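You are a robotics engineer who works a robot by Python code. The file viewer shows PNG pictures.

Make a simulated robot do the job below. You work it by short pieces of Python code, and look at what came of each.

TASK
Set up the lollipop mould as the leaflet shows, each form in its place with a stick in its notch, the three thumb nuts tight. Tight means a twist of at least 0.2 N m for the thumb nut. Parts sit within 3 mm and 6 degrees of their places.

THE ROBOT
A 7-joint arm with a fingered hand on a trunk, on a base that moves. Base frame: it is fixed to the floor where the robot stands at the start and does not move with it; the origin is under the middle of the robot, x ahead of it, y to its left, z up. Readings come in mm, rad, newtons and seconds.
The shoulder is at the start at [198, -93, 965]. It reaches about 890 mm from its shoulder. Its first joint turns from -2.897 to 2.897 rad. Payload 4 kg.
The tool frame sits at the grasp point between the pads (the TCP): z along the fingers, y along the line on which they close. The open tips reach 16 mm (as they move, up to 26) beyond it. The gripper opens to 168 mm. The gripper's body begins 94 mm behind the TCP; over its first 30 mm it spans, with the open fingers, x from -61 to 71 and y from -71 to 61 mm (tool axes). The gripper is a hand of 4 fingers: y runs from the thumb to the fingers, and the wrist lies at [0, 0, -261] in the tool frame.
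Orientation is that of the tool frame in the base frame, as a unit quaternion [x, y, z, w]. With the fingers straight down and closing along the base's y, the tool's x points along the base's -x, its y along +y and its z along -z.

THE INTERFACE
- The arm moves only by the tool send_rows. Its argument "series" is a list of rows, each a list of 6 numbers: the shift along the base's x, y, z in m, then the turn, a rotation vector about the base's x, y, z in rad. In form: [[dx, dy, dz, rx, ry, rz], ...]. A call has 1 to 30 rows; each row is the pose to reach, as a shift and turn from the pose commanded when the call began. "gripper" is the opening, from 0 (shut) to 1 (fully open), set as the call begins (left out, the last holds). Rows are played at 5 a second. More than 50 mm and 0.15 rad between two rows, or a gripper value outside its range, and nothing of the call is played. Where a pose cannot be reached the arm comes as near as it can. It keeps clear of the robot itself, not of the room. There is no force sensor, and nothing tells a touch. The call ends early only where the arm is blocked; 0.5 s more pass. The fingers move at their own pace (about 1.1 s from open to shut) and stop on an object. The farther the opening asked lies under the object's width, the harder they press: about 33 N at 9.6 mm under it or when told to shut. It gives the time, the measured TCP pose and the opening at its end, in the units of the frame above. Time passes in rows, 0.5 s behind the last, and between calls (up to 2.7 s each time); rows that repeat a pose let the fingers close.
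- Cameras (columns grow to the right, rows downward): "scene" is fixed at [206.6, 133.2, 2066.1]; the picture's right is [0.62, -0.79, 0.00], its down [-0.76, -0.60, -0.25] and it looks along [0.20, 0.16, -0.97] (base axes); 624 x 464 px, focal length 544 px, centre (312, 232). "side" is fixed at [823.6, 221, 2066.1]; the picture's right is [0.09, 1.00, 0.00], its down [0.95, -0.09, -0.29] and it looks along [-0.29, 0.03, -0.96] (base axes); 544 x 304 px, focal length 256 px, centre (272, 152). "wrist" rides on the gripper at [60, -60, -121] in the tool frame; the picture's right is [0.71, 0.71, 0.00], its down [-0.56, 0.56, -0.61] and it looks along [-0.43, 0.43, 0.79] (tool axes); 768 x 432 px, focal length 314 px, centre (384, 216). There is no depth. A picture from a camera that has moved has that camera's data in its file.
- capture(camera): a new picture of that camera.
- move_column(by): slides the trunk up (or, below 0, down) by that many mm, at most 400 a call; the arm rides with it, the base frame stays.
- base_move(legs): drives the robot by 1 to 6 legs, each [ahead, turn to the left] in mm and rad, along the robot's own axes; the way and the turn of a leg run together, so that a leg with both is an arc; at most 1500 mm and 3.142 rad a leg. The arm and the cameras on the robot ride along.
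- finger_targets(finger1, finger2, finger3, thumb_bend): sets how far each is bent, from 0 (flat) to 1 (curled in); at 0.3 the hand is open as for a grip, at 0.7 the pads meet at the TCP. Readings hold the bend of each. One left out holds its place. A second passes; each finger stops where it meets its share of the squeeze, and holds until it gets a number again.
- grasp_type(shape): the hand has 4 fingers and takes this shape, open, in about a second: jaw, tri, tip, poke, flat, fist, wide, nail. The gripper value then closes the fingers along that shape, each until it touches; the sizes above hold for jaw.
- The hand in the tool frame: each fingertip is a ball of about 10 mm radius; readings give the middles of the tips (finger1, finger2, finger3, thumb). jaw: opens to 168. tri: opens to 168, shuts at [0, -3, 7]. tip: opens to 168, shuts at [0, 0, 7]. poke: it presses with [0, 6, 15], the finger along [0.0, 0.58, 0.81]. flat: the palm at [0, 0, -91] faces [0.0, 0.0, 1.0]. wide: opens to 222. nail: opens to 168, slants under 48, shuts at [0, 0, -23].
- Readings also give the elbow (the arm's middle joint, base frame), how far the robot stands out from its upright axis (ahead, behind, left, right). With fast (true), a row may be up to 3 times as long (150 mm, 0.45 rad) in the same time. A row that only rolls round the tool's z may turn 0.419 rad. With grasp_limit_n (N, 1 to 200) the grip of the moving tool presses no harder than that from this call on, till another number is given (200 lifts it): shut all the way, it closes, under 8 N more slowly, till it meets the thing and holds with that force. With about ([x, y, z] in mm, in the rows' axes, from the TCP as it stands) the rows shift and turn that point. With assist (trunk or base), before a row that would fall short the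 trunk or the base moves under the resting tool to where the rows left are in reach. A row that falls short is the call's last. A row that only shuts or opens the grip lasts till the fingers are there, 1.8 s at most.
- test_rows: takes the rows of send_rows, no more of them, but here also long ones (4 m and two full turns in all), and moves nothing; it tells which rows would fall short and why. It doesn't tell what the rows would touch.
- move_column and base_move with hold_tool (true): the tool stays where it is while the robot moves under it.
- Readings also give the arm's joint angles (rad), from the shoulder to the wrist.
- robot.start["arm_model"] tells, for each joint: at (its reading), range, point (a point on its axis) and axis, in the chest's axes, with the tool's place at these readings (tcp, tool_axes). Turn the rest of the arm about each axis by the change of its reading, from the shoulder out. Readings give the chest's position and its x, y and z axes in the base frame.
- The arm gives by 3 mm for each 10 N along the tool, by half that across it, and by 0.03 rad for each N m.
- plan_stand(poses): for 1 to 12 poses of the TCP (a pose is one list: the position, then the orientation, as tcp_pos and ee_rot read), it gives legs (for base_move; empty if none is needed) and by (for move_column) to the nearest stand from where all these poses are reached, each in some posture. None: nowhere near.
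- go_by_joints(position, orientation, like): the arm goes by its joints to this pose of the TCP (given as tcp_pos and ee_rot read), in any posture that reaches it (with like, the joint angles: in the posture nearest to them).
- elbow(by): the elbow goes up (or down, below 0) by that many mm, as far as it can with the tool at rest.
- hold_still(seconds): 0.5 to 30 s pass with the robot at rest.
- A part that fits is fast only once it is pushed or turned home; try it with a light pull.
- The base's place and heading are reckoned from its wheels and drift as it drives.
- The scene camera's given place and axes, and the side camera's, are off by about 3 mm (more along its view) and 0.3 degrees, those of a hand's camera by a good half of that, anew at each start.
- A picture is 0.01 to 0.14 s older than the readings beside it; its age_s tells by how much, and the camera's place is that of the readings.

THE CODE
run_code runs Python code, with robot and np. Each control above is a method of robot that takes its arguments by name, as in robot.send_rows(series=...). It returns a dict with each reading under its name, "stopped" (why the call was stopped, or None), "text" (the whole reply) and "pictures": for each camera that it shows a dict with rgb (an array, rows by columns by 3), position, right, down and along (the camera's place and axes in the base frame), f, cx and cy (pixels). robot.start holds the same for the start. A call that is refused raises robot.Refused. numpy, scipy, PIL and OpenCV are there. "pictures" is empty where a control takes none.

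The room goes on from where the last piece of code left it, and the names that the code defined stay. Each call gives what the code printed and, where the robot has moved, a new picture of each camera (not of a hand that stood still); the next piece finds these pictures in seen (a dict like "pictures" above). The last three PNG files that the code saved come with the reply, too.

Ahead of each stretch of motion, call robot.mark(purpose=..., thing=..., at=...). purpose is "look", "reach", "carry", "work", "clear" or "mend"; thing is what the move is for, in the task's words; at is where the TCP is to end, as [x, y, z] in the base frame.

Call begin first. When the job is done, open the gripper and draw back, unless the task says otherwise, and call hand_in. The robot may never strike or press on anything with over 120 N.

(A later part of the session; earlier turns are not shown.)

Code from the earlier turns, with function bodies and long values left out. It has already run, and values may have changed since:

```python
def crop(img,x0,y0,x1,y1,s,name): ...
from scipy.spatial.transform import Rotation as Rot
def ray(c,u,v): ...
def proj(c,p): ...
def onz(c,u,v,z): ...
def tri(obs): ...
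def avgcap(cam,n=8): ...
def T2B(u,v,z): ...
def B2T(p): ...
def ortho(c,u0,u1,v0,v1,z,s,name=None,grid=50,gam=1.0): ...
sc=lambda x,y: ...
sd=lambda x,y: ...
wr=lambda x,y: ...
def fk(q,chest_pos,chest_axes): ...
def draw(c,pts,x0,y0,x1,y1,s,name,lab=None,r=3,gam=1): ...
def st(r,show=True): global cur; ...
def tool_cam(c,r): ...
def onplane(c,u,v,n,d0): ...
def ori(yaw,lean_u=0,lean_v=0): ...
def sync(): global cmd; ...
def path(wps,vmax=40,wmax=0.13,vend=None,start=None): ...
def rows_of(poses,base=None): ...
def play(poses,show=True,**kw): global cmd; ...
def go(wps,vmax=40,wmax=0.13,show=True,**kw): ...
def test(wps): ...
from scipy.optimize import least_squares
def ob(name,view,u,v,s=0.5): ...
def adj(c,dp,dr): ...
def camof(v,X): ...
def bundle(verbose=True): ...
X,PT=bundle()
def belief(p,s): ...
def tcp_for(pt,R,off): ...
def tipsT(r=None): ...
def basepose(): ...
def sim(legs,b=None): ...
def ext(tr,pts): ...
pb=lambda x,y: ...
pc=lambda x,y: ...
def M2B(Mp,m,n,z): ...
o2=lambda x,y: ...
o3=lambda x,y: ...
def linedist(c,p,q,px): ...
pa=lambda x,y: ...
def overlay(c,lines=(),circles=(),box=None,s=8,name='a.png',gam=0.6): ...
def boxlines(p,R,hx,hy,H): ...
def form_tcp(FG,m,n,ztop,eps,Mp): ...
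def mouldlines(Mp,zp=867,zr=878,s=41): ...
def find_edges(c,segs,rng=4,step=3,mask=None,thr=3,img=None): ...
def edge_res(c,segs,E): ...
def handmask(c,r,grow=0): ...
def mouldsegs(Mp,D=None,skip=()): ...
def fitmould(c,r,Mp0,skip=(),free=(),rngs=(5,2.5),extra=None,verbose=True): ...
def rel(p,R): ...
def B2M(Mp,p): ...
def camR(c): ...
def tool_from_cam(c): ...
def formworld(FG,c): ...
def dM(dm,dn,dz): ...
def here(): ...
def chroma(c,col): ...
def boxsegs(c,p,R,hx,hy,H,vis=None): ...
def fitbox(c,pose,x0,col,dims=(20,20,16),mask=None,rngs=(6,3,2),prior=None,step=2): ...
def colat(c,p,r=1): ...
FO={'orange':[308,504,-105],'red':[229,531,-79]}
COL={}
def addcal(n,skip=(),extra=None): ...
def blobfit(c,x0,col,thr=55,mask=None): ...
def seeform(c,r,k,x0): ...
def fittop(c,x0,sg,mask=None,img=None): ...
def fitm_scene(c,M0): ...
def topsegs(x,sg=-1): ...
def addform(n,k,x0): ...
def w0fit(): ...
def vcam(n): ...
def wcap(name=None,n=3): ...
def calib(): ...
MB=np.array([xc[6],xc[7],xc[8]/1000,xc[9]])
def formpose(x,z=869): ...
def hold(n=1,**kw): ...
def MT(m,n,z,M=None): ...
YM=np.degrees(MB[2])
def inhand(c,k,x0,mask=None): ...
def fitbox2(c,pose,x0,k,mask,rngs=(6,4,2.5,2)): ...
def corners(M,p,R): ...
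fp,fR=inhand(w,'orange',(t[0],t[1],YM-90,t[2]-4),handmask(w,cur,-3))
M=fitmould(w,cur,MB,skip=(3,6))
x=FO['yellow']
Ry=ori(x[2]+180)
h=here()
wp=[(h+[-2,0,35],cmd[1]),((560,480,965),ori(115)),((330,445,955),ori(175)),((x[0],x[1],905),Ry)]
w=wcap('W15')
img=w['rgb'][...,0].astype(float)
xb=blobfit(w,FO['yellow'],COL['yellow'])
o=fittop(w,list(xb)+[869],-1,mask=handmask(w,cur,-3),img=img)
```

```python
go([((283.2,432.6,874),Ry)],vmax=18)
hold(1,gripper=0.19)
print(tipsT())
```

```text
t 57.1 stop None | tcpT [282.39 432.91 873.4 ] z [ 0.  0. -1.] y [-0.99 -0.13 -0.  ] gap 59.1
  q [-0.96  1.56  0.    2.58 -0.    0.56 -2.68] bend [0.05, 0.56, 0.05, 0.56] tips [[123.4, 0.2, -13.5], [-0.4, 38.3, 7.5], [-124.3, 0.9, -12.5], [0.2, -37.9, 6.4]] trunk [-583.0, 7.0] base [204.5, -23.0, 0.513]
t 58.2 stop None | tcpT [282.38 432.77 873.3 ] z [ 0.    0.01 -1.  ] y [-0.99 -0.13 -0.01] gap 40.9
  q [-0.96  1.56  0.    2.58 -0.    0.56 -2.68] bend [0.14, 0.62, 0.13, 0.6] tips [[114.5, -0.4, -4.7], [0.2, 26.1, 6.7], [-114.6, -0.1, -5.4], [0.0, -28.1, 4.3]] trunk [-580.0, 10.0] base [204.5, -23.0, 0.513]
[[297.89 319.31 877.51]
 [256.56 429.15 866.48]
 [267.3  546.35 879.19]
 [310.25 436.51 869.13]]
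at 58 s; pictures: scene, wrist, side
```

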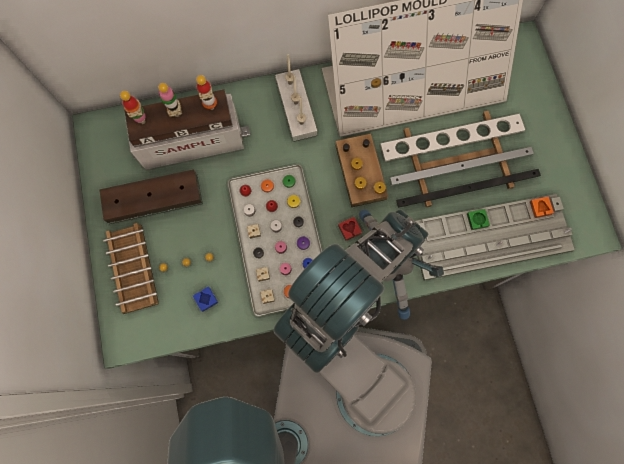

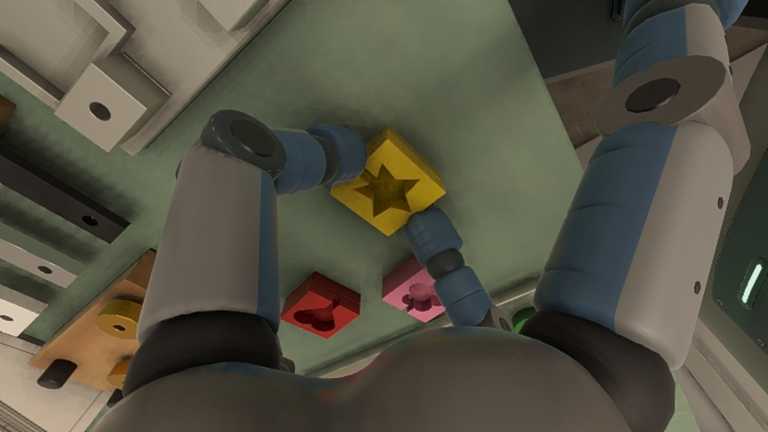

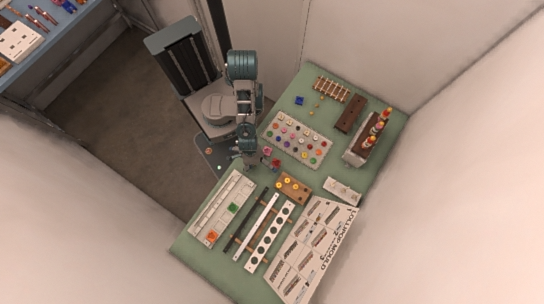

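```python
robot.mark(purpose='carry',thing='yellow form',at=M2B(MB,-75,0,885).round().tolist())
h=here()
go([(h+[2,2,40],cmd[1]),((360,465,945),ori(150)),(MT(-85,0,935),ori(95)),(MT(-75,0,901),ori(90+YM))],vmax=40,wmax=0.145,grasp_limit_n=200)
def checkform(k,m,skip,name=None,notch=-90):
    global w,M,fp,fR
    w=wcap(name);t=B2T(cur['tcp_pos'])
    M=fitmould(w,cur,MB,skip=skip)
    fp,fR=inhand(w,k,(t[0],t[1],YM+notch,t[2]-3.5),handmask(w,cur,-3));c=corners(M,fp,fR);print(c)
    yaw=np.degrees(np.arctan2(*((c[1]-c[0]+c[2]-c[3])[1::-1])))
    print('error',c.mean(0)-[m,0,864],'yaw',round(yaw,2),'in tool',cmd[1].T@(fp-cur['tcp_pos']))
    overlay(w,[s[:2] for s in mouldsegs(M)]+boxlines(fp,fR,20,20,16),[],(260,60,540,300),4)
    return c.mean(0)-[m,0,864],yaw
e,yw=checkform('yellow',-75,(2,3,6),'W16')
```

```text
t 61.7 stop None | tcpT [469.98 490.78 902.1 ] z [ 0.  0. -1.] y [0.02 1.   0.  ] gap 33.4
  q [-0.71  1.46  0.39  1.91  0.    0.84 -1.09] bend [0.05, 0.63, 0.05, 0.62] tips [[123.6, 0.0, -12.4], [-0.3, 24.8, 6.2], [-123.5, -0.6, -12.9], [0.3, -25.6, 5.2]] trunk [-580.0, 10.0] base [204.5, -23.0, 0.513]
mould [542.58 485.96] deg -1.31 dz 0.68 {} n 301 med 0.18
[ 8.98 -1.   -7.69] rot deg [ 3.87 -2.63 -4.39] (11, 16, np.float64(0.25))
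[[-85.89  -9.01 872.04]
 [-46.04 -12.05 873.72]
 [-43.12  27.74 876.52]
 [-82.97  30.79 874.85]]
error [10.49  9.37 10.28] yaw -4.37 in tool [-7.44  5.12 11.19]
at 62 s; pictures: scene, wrist, side, a.png
```

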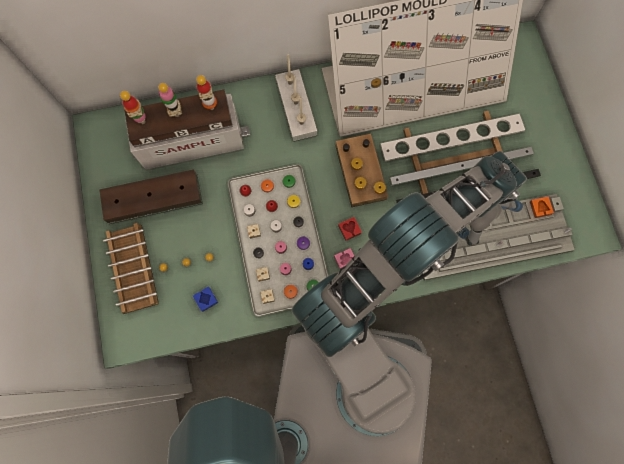

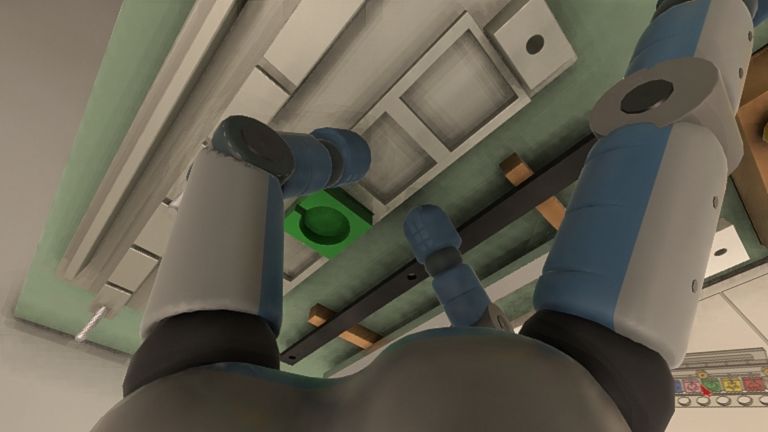

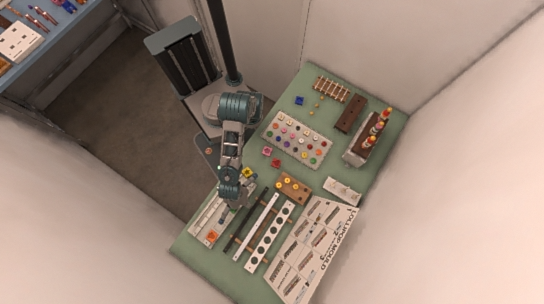

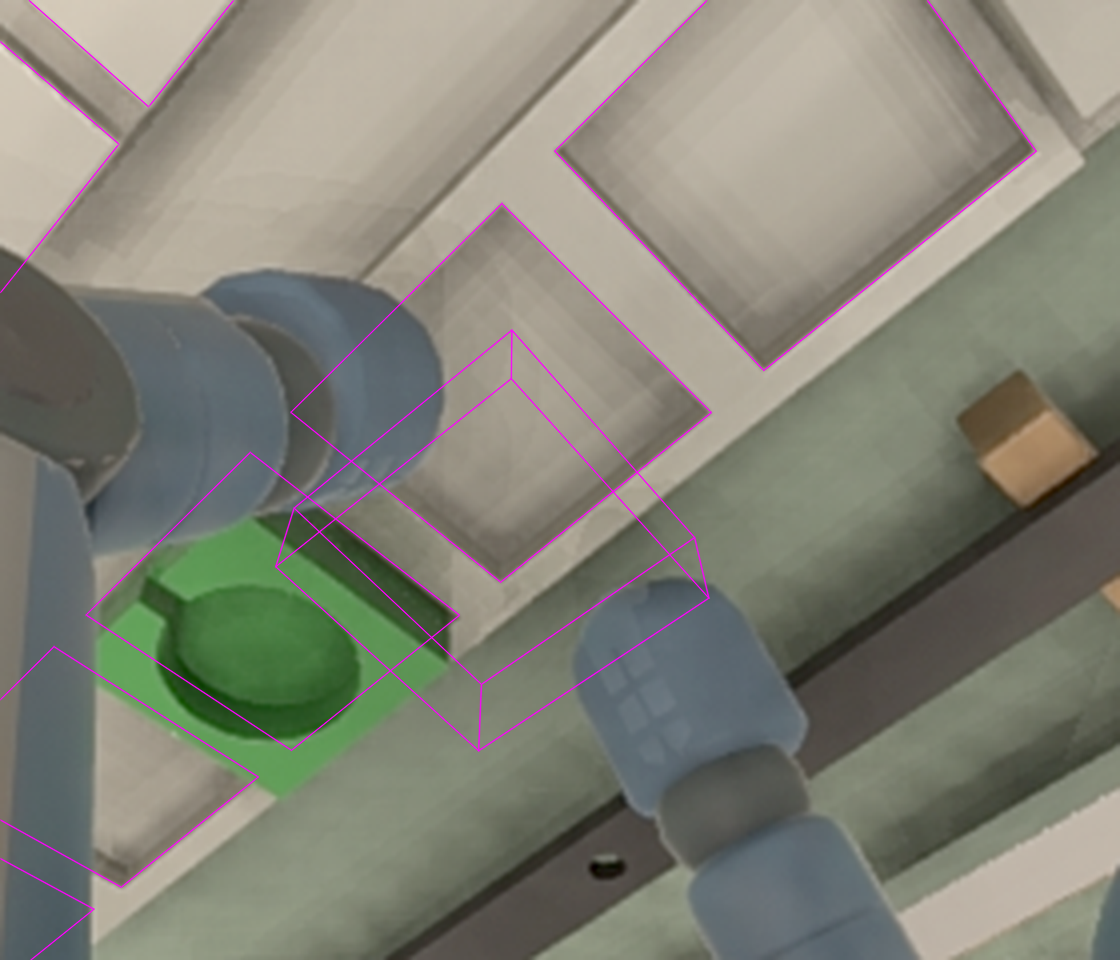

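```python
d=avgcap('side',8);DC=camof(dict(kind='side',cam=d),X)
crop(d['rgb'],215,135,295,205,14,'a.png')
ortho(DC,170,420,340,600,866,5,'b.png',grid=20)
s=avgcap('scene',4);crop(s['rgb'],320,200,460,310,8,'c.png')
```

```text
at 62 s; pictures: a.png, b.png, c.png
```

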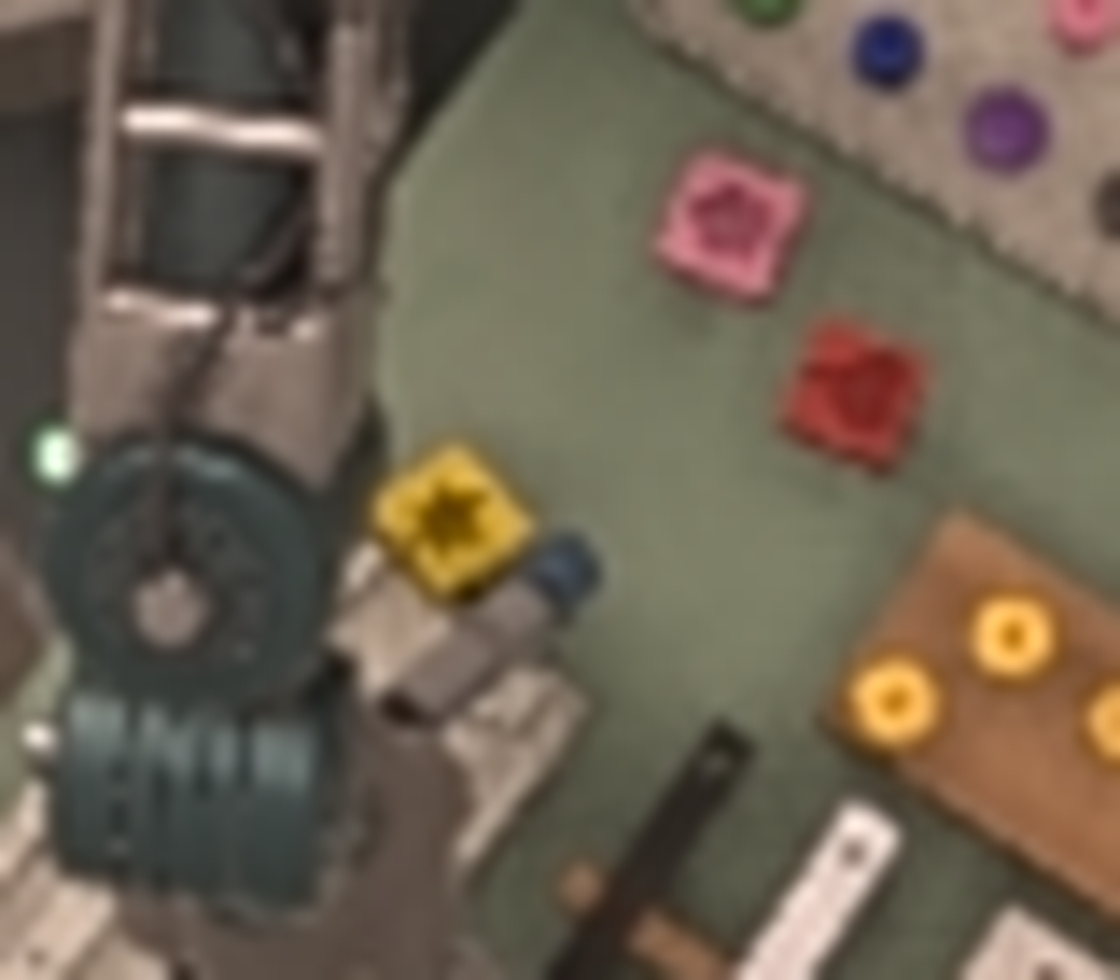

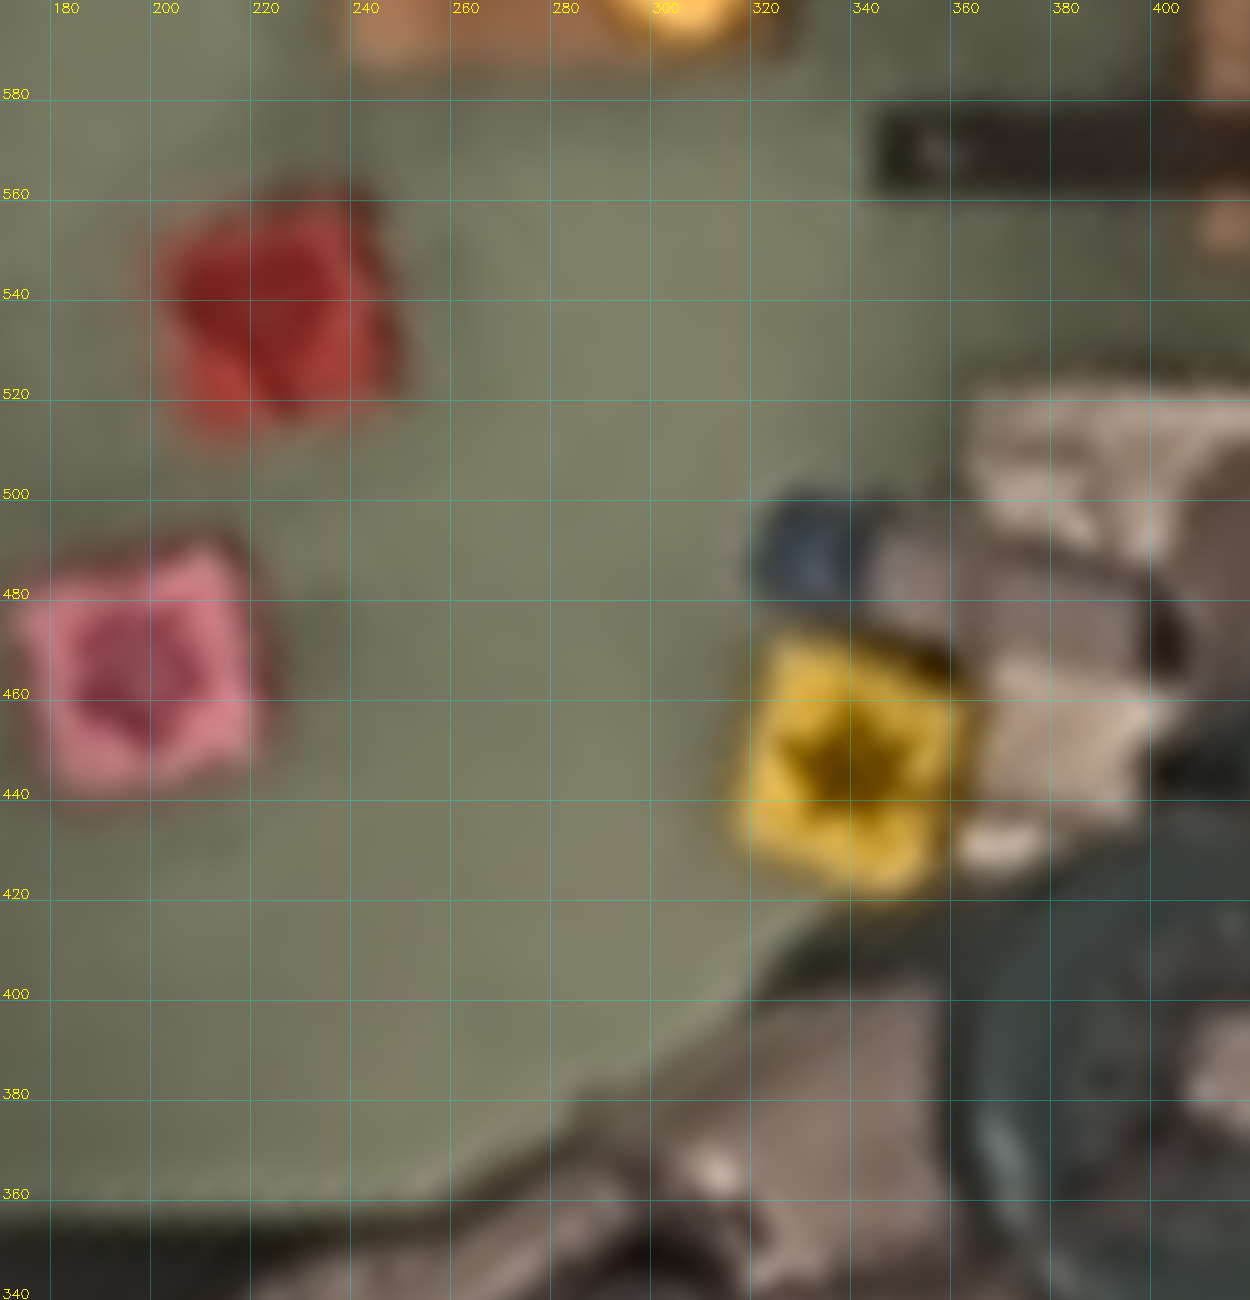

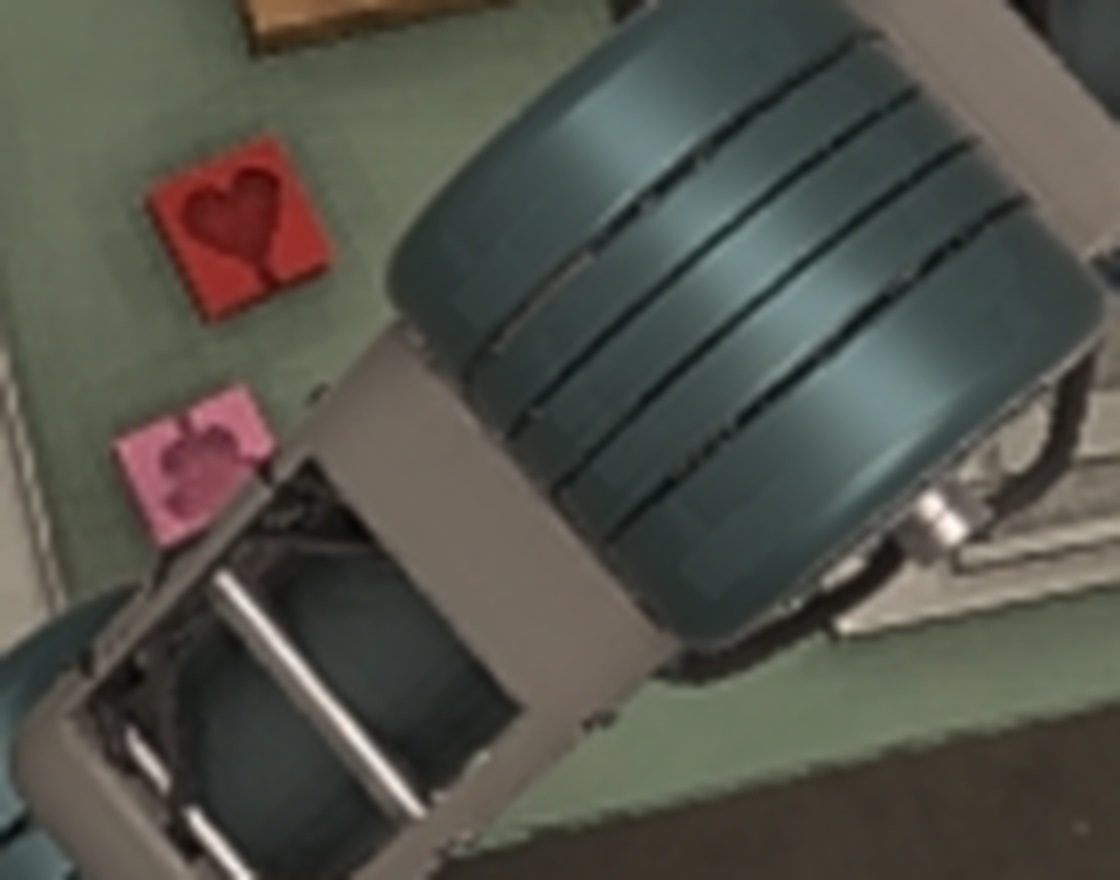

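```python
robot.mark(purpose='mend',thing='yellow form',at=T2B(311,455,915).round().tolist())
h=here()
wp=[(h+[-8,0,35],ori(95)),((370,470,955),ori(140)),((312,455,918),ori(163))]
test(wp+[((311,455,884),ori(163)),((274,436,884),ori(163))])
go(wp,vmax=40,wmax=0.145,gripper=0.345)
w=wcap('W17');img=w['rgb'][...,0].astype(float)
ortho(w,290,420,380,510,869,8,'a.png',grid=10)
```

```text
every row is in reach
fingertips at the last pose, as now bent (base frame): [[386.0, 93.0, 896.0], [476.0, 182.0, 878.0], [593.0, 229.0, 898.0], [503.0, 140.0, 878.0]]
t 64.2 stop None | tcpT [311.56 456.48 918.3 ] z [ 0.01  0.   -1.  ] y [-0.96  0.29 -0.01] gap 59.1
  q [-0.98  1.57 -0.01  2.37  0.    0.77 -2.23] bend [0.05, 0.56, 0.05, 0.56] tips [[123.6, 0.0, -12.4], [0.2, 38.1, 5.5], [-123.5, -0.6, -12.9], [0.5, -38.3, 5.8]] trunk [-580.0, 10.0] base [204.5, -23.0, 0.513]
at 64 s; pictures: scene, wrist, side, a.png
```

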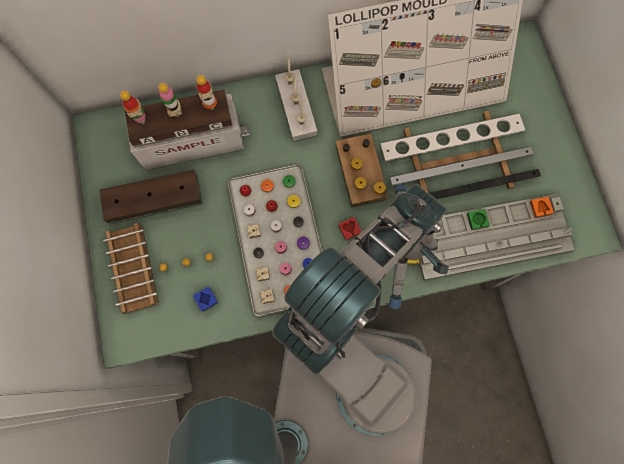

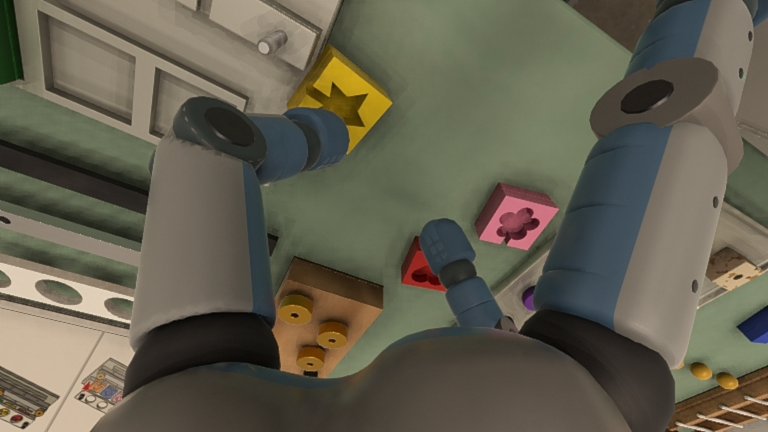

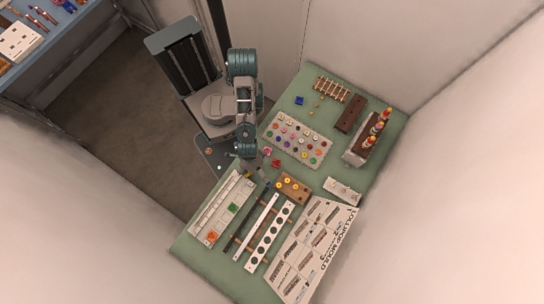

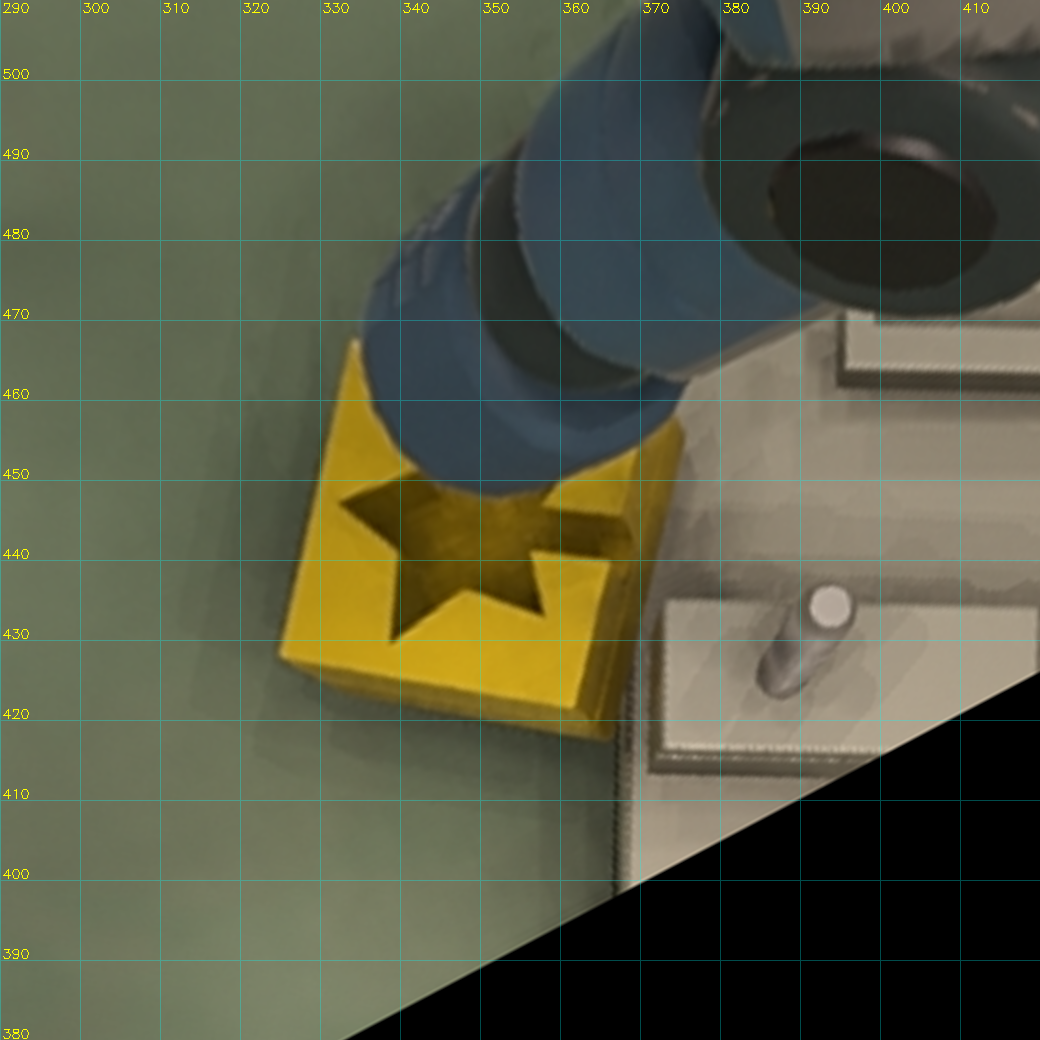

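```python
o17=lambda x,y:proj(w,T2B(290+x/8,510-y/8,869))
p0,R0=formpose([347,444,-12,875]);pose=lambda y:(p0+y[:3],Rot.from_rotvec(y[3:]/100).as_matrix()@R0)
# form axes: x notch, y = z x x (toward -v here), z down
dat=[((-1,-1,0),o17(355,340)),((-1,1,0),o17(280,656)),((1,1,0),o17(574,708)),((1,1,1),o17(612,738)),((1,-1,1),o17(685,432))]
def res(y):
    p,R=pose(y);return np.concatenate([proj(w,p+R@[20*a,20*b,16*t])-px for (a,b,t),px in dat])
so=least_squares(res,np.zeros(6));print(so.x,so.fun)
o=fitbox2(w,pose,so.x,'yellow',handmask(w,cur,-3),rngs=(3,2.5,2));print(o)
fp,fR=pose(o[0]);print(B2T(fp),[B2T(fR[:,i]) for i in range(3)]);print(np.array([B2T(fp+fR@[20*a,20*b,16]) for a,b in[(1,1),(1,-1),(-1,-1),(-1,1)]]))
M=fitmould(w,cur,MB,skip=(3,6))
overlay(w,[s[:2] for s in mouldsegs(M)]+boxlines(fp,fR,20,20,16),[],(200,0,440,180),5)
```

```text
[  0.17  -1.1   -0.86 -22.81 -23.78  -3.88] [ 0.23 -0.12 -0.27 -0.04 -0.26  0.05  0.64 -0.13 -0.33  0.24]
(array([  0.23,  -2.37,   1.41, -15.77, -19.16,  -2.85]), 112, 60, np.float64(0.12))
[348.7  442.32 876.41] [array([ 0.94, -0.24,  0.24]), array([-0.23, -0.97, -0.06]), array([ 0.25, -0.  , -0.97])]
[[366.88 418.14 864.57]
 [376.04 457.01 866.8 ]
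 [338.37 466.43 857.23]
 [329.21 427.56 855.01]]
mould [544.7  486.14] deg -1.19 dz 2.21 {} n 215 med 0.1
at 64 s; pictures: a.png
```

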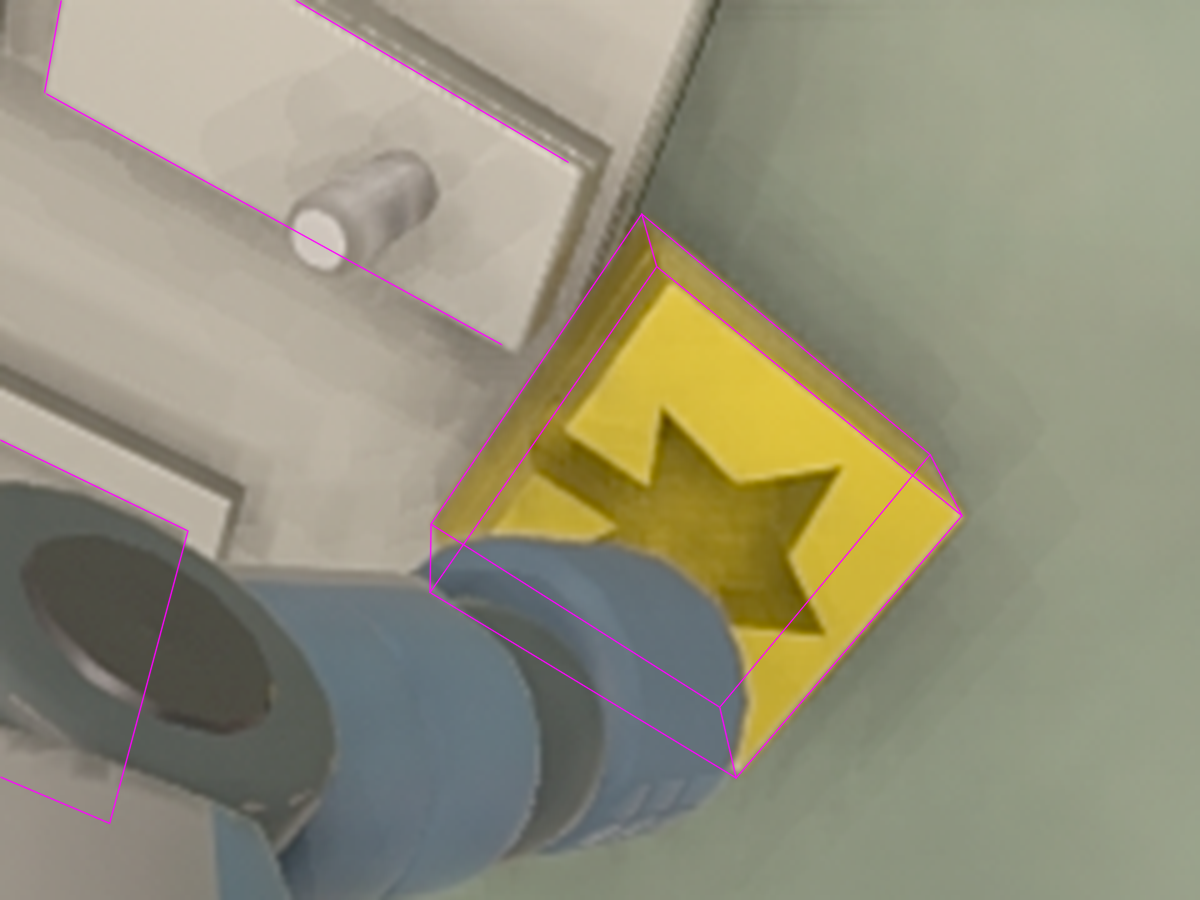

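```python
th=(0.5,-38.3,5.8)
R1,R2=ori(163),ori(172)
a=tcp_for((346,443.5,881.5),R1,th);b=tcp_for((336,438,877),R1,th);c=tcp_for((312,412,876.3),R2,th)
e=np.array([314,411,905.])
test([(a,R1),(b,R1),(c,R2),(c+[0,0,22],R2),(e,ori(166)),(e-[0,0,33],ori(166))])
robot.mark(purpose='mend',thing='yellow form',at=T2B(*c).round().tolist())
poses=path([(a,R1)],vmax=15)
poses+=path([(b,R1),(c,R2)],vmax=9,start=poses[-1])
poses+=path([(c+[2,0,16],R2),(e,ori(168))],vmax=20,start=poses[-1])
print(len(poses));play(poses)
w=wcap('W18');ortho(w,260,390,350,480,869,8,'a.png',grid=10)
```

```text
every row is in reach
fingertips at the last pose, as now bent (base frame): [[404.0, 43.0, 884.0], [482.0, 147.0, 866.0], [604.0, 189.0, 886.0], [527.0, 85.0, 866.0]]
17
t 67.9 stop None | tcpT [314.53 411.11 906.5 ] z [-0.  0. -1.] y [-0.98  0.21  0.  ] gap 57.6
  q [-1.25  1.96  0.1   2.29 -0.    0.74 -2.44] bend [0.05, 0.56, 0.05, 0.57] tips [[123.6, 0.0, -12.4], [0.2, 38.1, 5.5], [-123.5, -0.6, -12.9], [-0.9, -38.0, 6.8]] trunk [-580.0, 10.0] base [204.5, -23.0, 0.513]
at 68 s; pictures: scene, wrist, side, a.png
```

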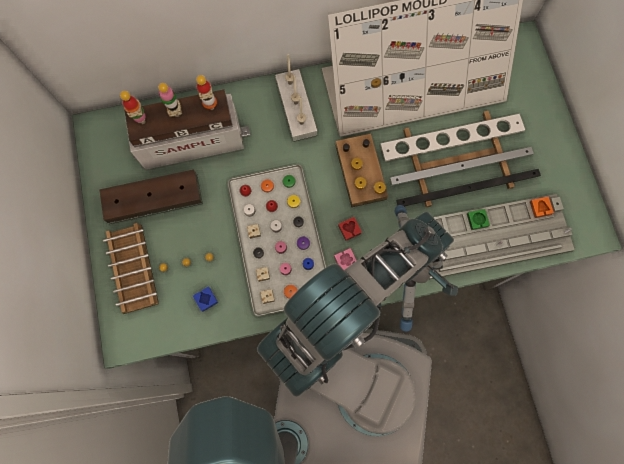

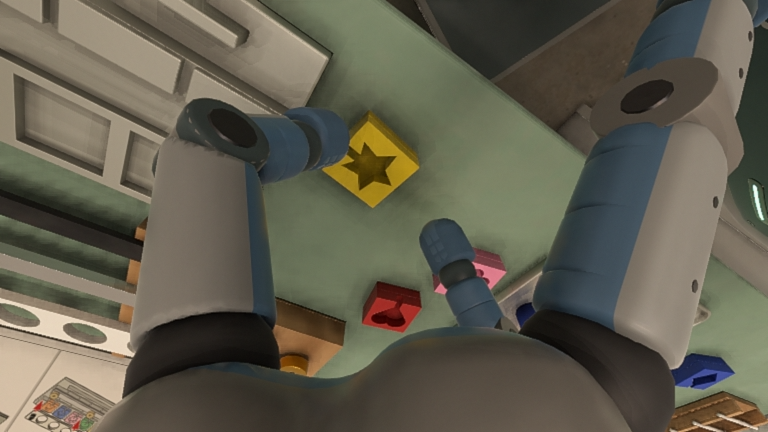

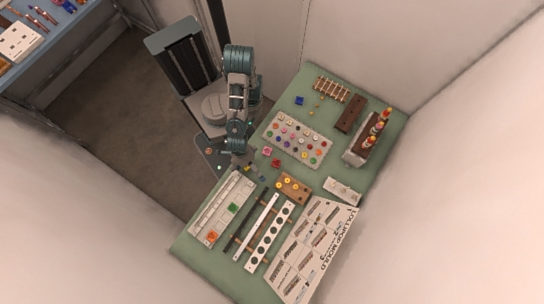

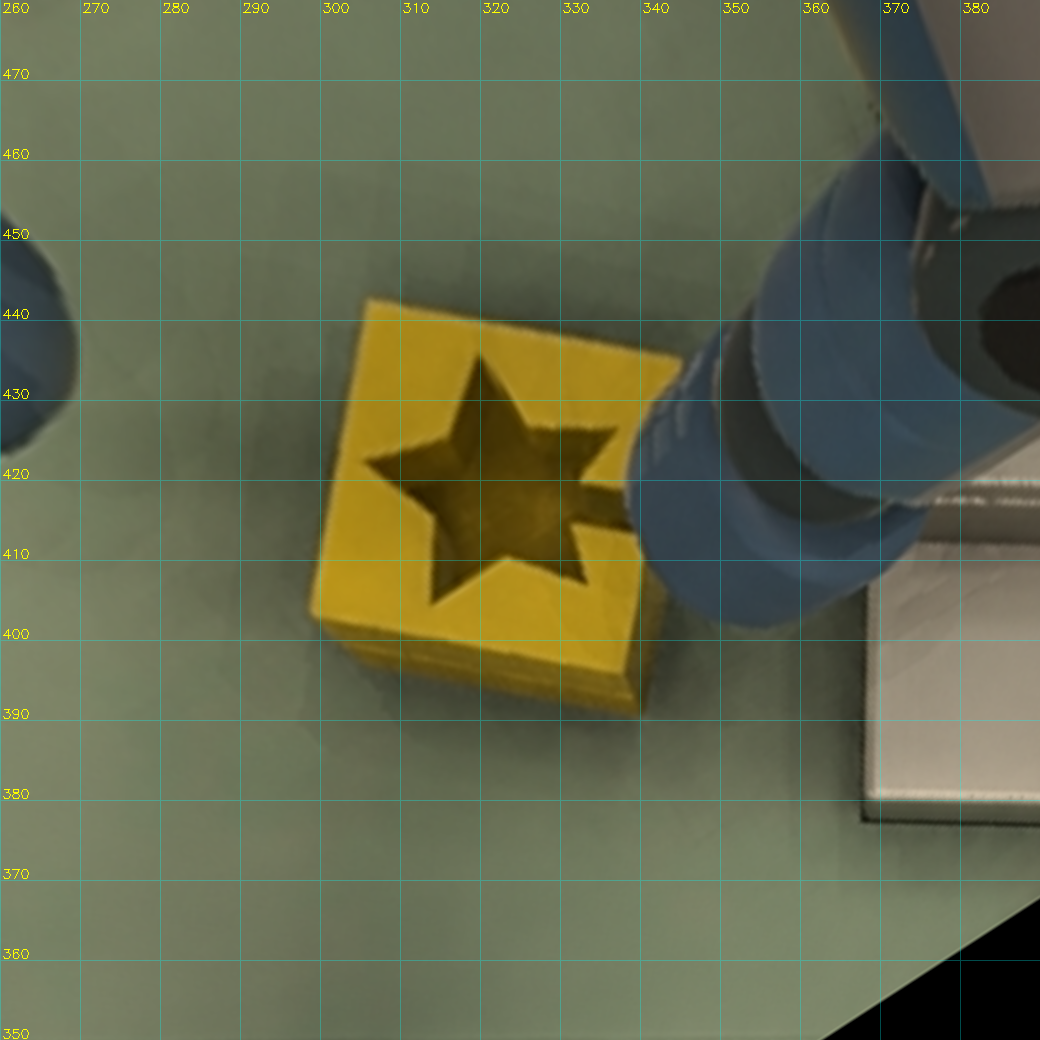

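```python
o=fittop(w,[322,419,-10.5,869],-1,mask=handmask(w,cur,-3),img=w['rgb'][...,0].astype(float));print(o);x=o[0]
Ry=ori(x[2]+180);p=tcp_for((x[0],x[1],x[3]-0.7),Ry,(-2.5,-2,3.6));print(p)
p[2]=min(p[2],872.3)
robot.mark(purpose='reach',thing='yellow form',at=T2B(*p).round().tolist())
go([(p+[0,0,20],Ry),(p,Ry)],vmax=12,gripper=0.29)
print(tipsT())
hold(1,gripper=0.212)
print(tipsT())
robot.mark(purpose='carry',thing='yellow form',at=M2B(MB,-75,0,885).round().tolist())
go([(p+[-2,0,14],Ry)],vmax=12)
```

```text
(array([322.18, 418.74, -10.73, 869.74]), 105, np.float64(0.04))
[319.75 416.65 872.64]
t 69.2 stop None | tcpT [319.58 416.61 873.2 ] z [ 0.  0. -1.] y [-0.98  0.19 -0.  ] gap 48.4
  q [-1.23  1.93  0.21  2.3   0.    0.63 -2.45] bend [0.05, 0.59, 0.05, 0.58] tips [[123.6, 0.0, -12.4], [-0.1, 32.6, 6.3], [-123.5, -0.6, -12.9], [0.3, -34.1, 7.4]] trunk [-580.0, 10.0] base [204.5, -23.0, 0.513]
[[296.21 295.21 885.37]
 [287.59 422.88 866.88]
 [343.49 537.75 886.33]
 [353.02 409.88 865.82]]
t 70.3 stop None | tcpT [319.5  416.54 873.4 ] z [ 0.  0. -1.] y [-0.98  0.19 -0.  ] gap 39.2
  q [-1.23  1.93  0.21  2.3   0.    0.63 -2.45] bend [0.12, 0.62, 0.12, 0.61] tips [[115.4, 0.4, -5.0], [0.4, 26.7, 5.8], [-115.4, -0.4, -5.8], [-0.1, -25.6, 5.1]] trunk [-580.0, 10.0] base [204.5, -23.0, 0.513]
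[[297.3  303.29 878.18]
 [293.21 421.21 867.58]
 [341.7  529.78 879.42]
 [344.67 411.81 868.32]]
t 71.4 stop None | tcpT [317.86 416.48 887.5 ] z [ 0.  0. -1.] y [-0.98  0.19 -0.  ] gap 38.1
  q [-1.23  1.93  0.17  2.3   0.    0.68 -2.45] bend [0.19, 0.62, 0.23, 0.61] tips [[106.5, 0.3, 1.2], [0.4, 26.7, 5.8], [-103.0, -0.3, 3.0], [0.5, -27.1, 5.7]] trunk [-580.0, 10.0] base [204.5, -23.0, 0.513]
at 71 s; pictures: scene, wrist, side
```

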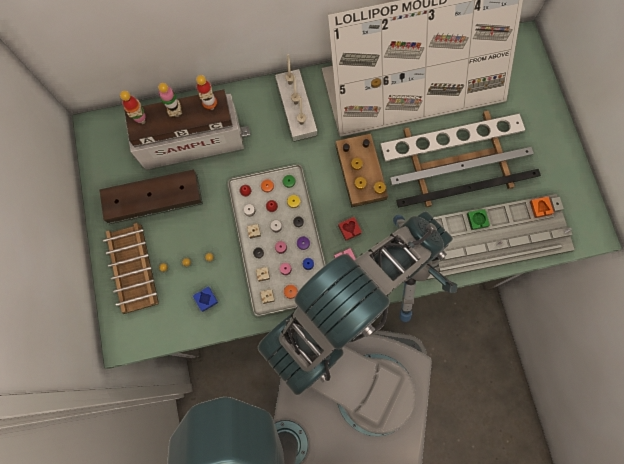

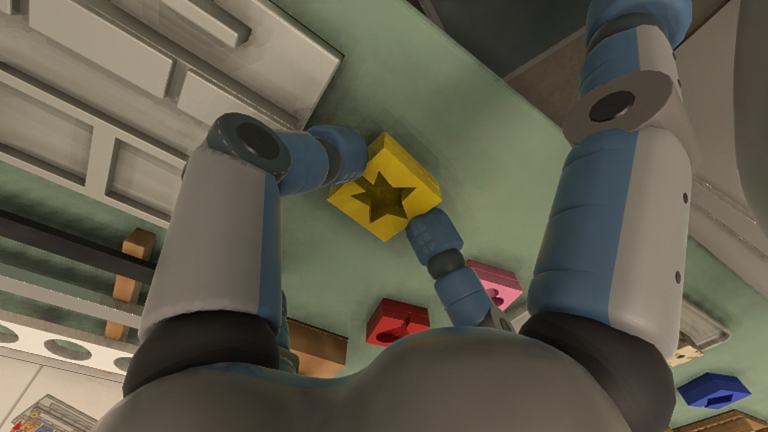

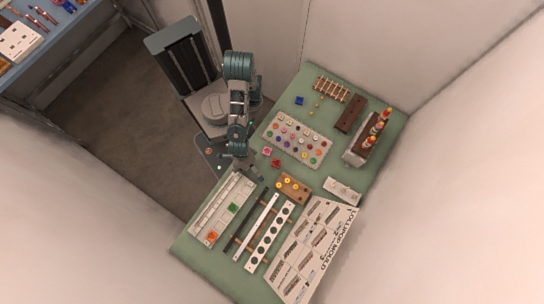

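```python
st(robot.finger_targets(finger1=0.0,finger3=0.0))
print(tipsT())
```

```text
t 72.4 stop None | tcpT [317.93 416.41 887.4 ] z [ 0.  0. -1.] y [-0.98  0.19 -0.  ] gap 114.4
  q [-1.23  1.93  0.17  2.3   0.    0.68 -2.45] bend [0.04, 0.62, 0.0, 0.61] tips [[125.0, -0.6, -13.6], [0.4, 26.7, 5.8], [-125.6, 0.2, -13.7], [0.5, -27.1, 5.7]] trunk [-580.0, 10.0] base [204.5, -23.0, 0.513]
[[294.88 293.52 900.76]
 [291.64 421.07 881.58]
 [341.45 539.76 901.34]
 [344.45 410.8  881.72]]
at 72 s; pictures: scene, wrist, side
```

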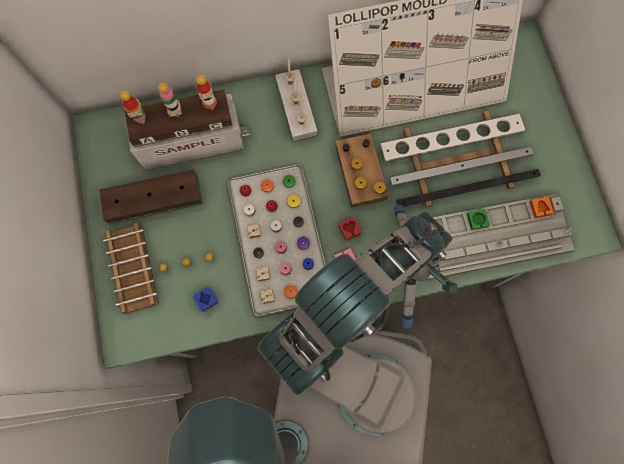

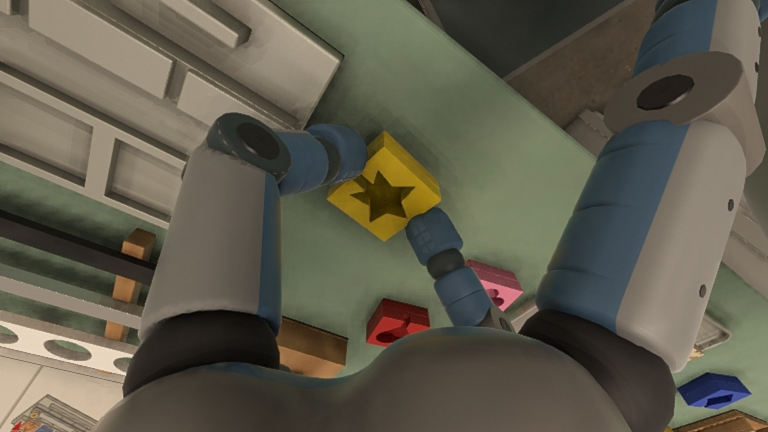

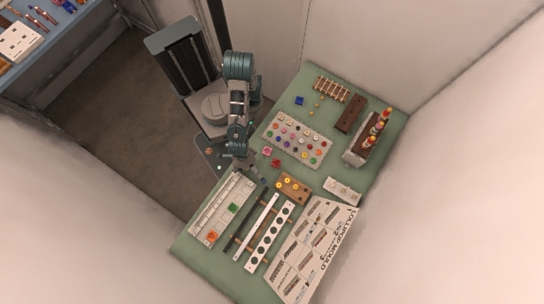

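```python
h=here()
go([(h+[2,12,35],ori(163)),((375,478,940),ori(130)),(MT(-85,0,925),ori(92)),(MT(-77.5,0,900),ori(90+YM))],vmax=36,wmax=0.135)
e,yw=checkform('yellow',-75,(2,3,6),'W19')
```

```text
t 75.5 stop None | tcpT [465.91 489.74 900.4 ] z [-0. -0. -1.] y [ 0.02  1.   -0.  ] gap 116.0
  q [-0.81  1.56  0.43  1.84  0.    0.87 -1.09] bend [0.0, 0.62, 0.0, 0.61] tips [[126.3, -0.4, -14.7], [0.4, 26.7, 5.8], [-127.3, 0.2, -16.1], [0.5, -27.1, 5.7]] trunk [-580.0, 10.0] base [204.5, -23.0, 0.513]
mould [543.22 486.43] deg -1.24 dz 0.13 {} n 275 med 0.23
[ 1.23 -2.83  0.12] rot deg [-0.33  2.16  0.11] (102, 55, np.float64(0.1))
[[-95.11 -19.84 881.78]
 [-55.14 -19.74 880.28]
 [-55.25  20.26 880.02]
 [-95.22  20.16 881.52]]
error [-0.18  0.21 16.9 ] yaw 0.14 in tool [-2.78 -1.33  3.38]
at 75 s; pictures: scene, wrist, side, a.png
```

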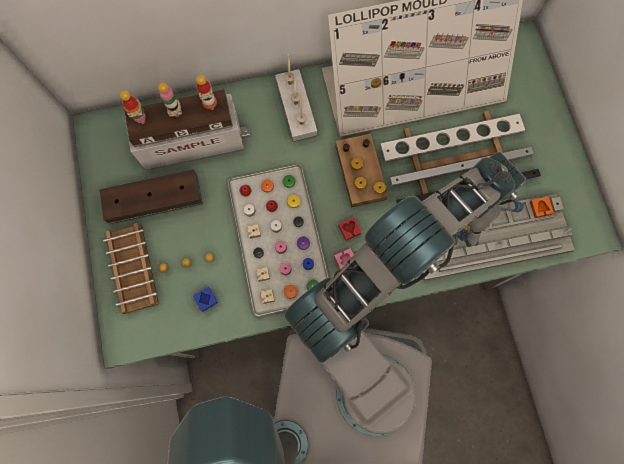

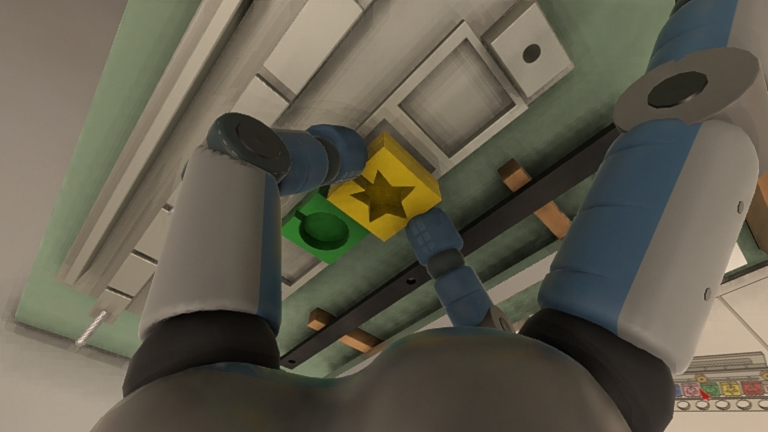

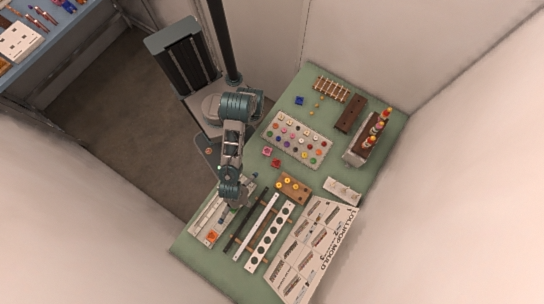

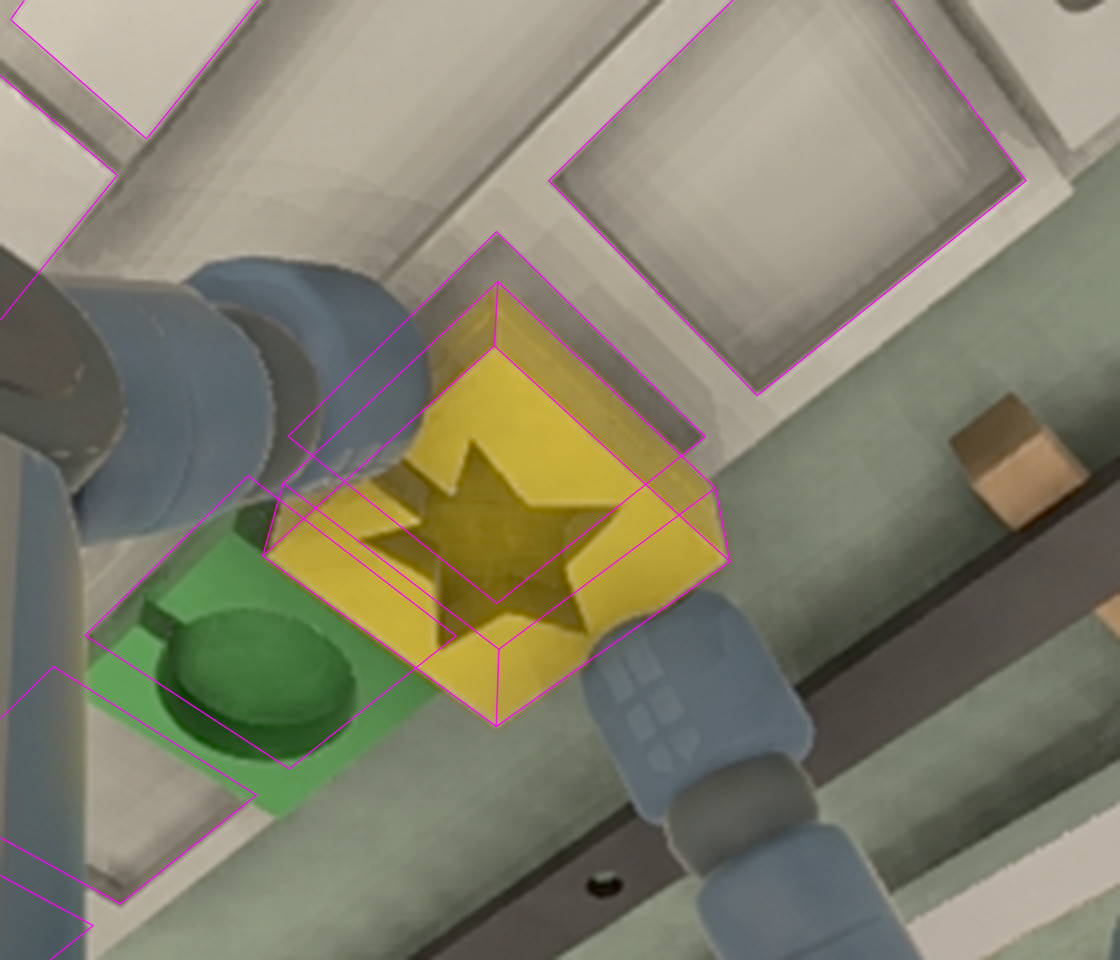

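```python
def seat(k,m,e,skip,yw=0,notch=-90):
    global w,M
    h=here()+dM(-e[0],-e[1],0);R=Rot.from_rotvec([0,0,-np.radians(yw)]).as_matrix()@cmd[1]
    go([(h+[0,0,-6],R),(h+[0,0,-(e[2]-1.2)],R)],vmax=9)
    w=wcap();M=fitmould(w,cur,MB,skip=skip);t=B2T(cur['tcp_pos'])
    fp,fR=inhand(w,k,(t[0],t[1],YM+notch,t[2]-3.5),handmask(w,cur,-3));c=corners(M,fp,fR);print(c-[m,0,864])
    return c
def release(k,m,skip,g=0.32):
    global w,M
    robot.mark(purpose='clear',thing=k+' form',at=T2B(*(here()+[0,0,40])).round().tolist())
    hold(1,gripper=g)
    w=wcap();M=fitmould(w,cur,MB,skip=skip)
    overlay(w,[s[:2] for s in mouldsegs(M)]+boxlines(M2B(M,m,0,880+M[3]),ori(180+np.degrees(M[2])),20,20,16),[],(260,60,540,300),4)
c=seat('yellow',-75,e,(2,3,6))
if c[:,2].max()<868: release('yellow',-75,(2,3,6))
```

```text
t 76.7 stop None | tcpT [465.15 489.24 885.5 ] z [-0. -0. -1.] y [ 0.02  1.   -0.  ] gap 116.0
  q [-0.81  1.56  0.46  1.85  0.    0.83 -1.09] bend [0.0, 0.62, 0.0, 0.61] tips [[126.3, -0.4, -14.7], [0.4, 26.7, 5.8], [-127.3, 0.2, -16.1], [0.5, -27.1, 5.7]] trunk [-580.0, 10.0] base [204.5, -23.0, 0.513]
mould [543.67 485.79] deg -1.26 dz 0.54 {} n 330 med 0.2
[ 0.3  -2.63  2.62] rot deg [-1.44 -5.95 -0.27] (66, 56, np.float64(0.12))
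[[-19.95 -20.37   2.54]
 [ 19.83 -20.47   6.71]
 [ 20.03  19.52   5.8 ]
 [-19.75  19.62   1.63]]
at 77 s; pictures: scene, wrist, side
```

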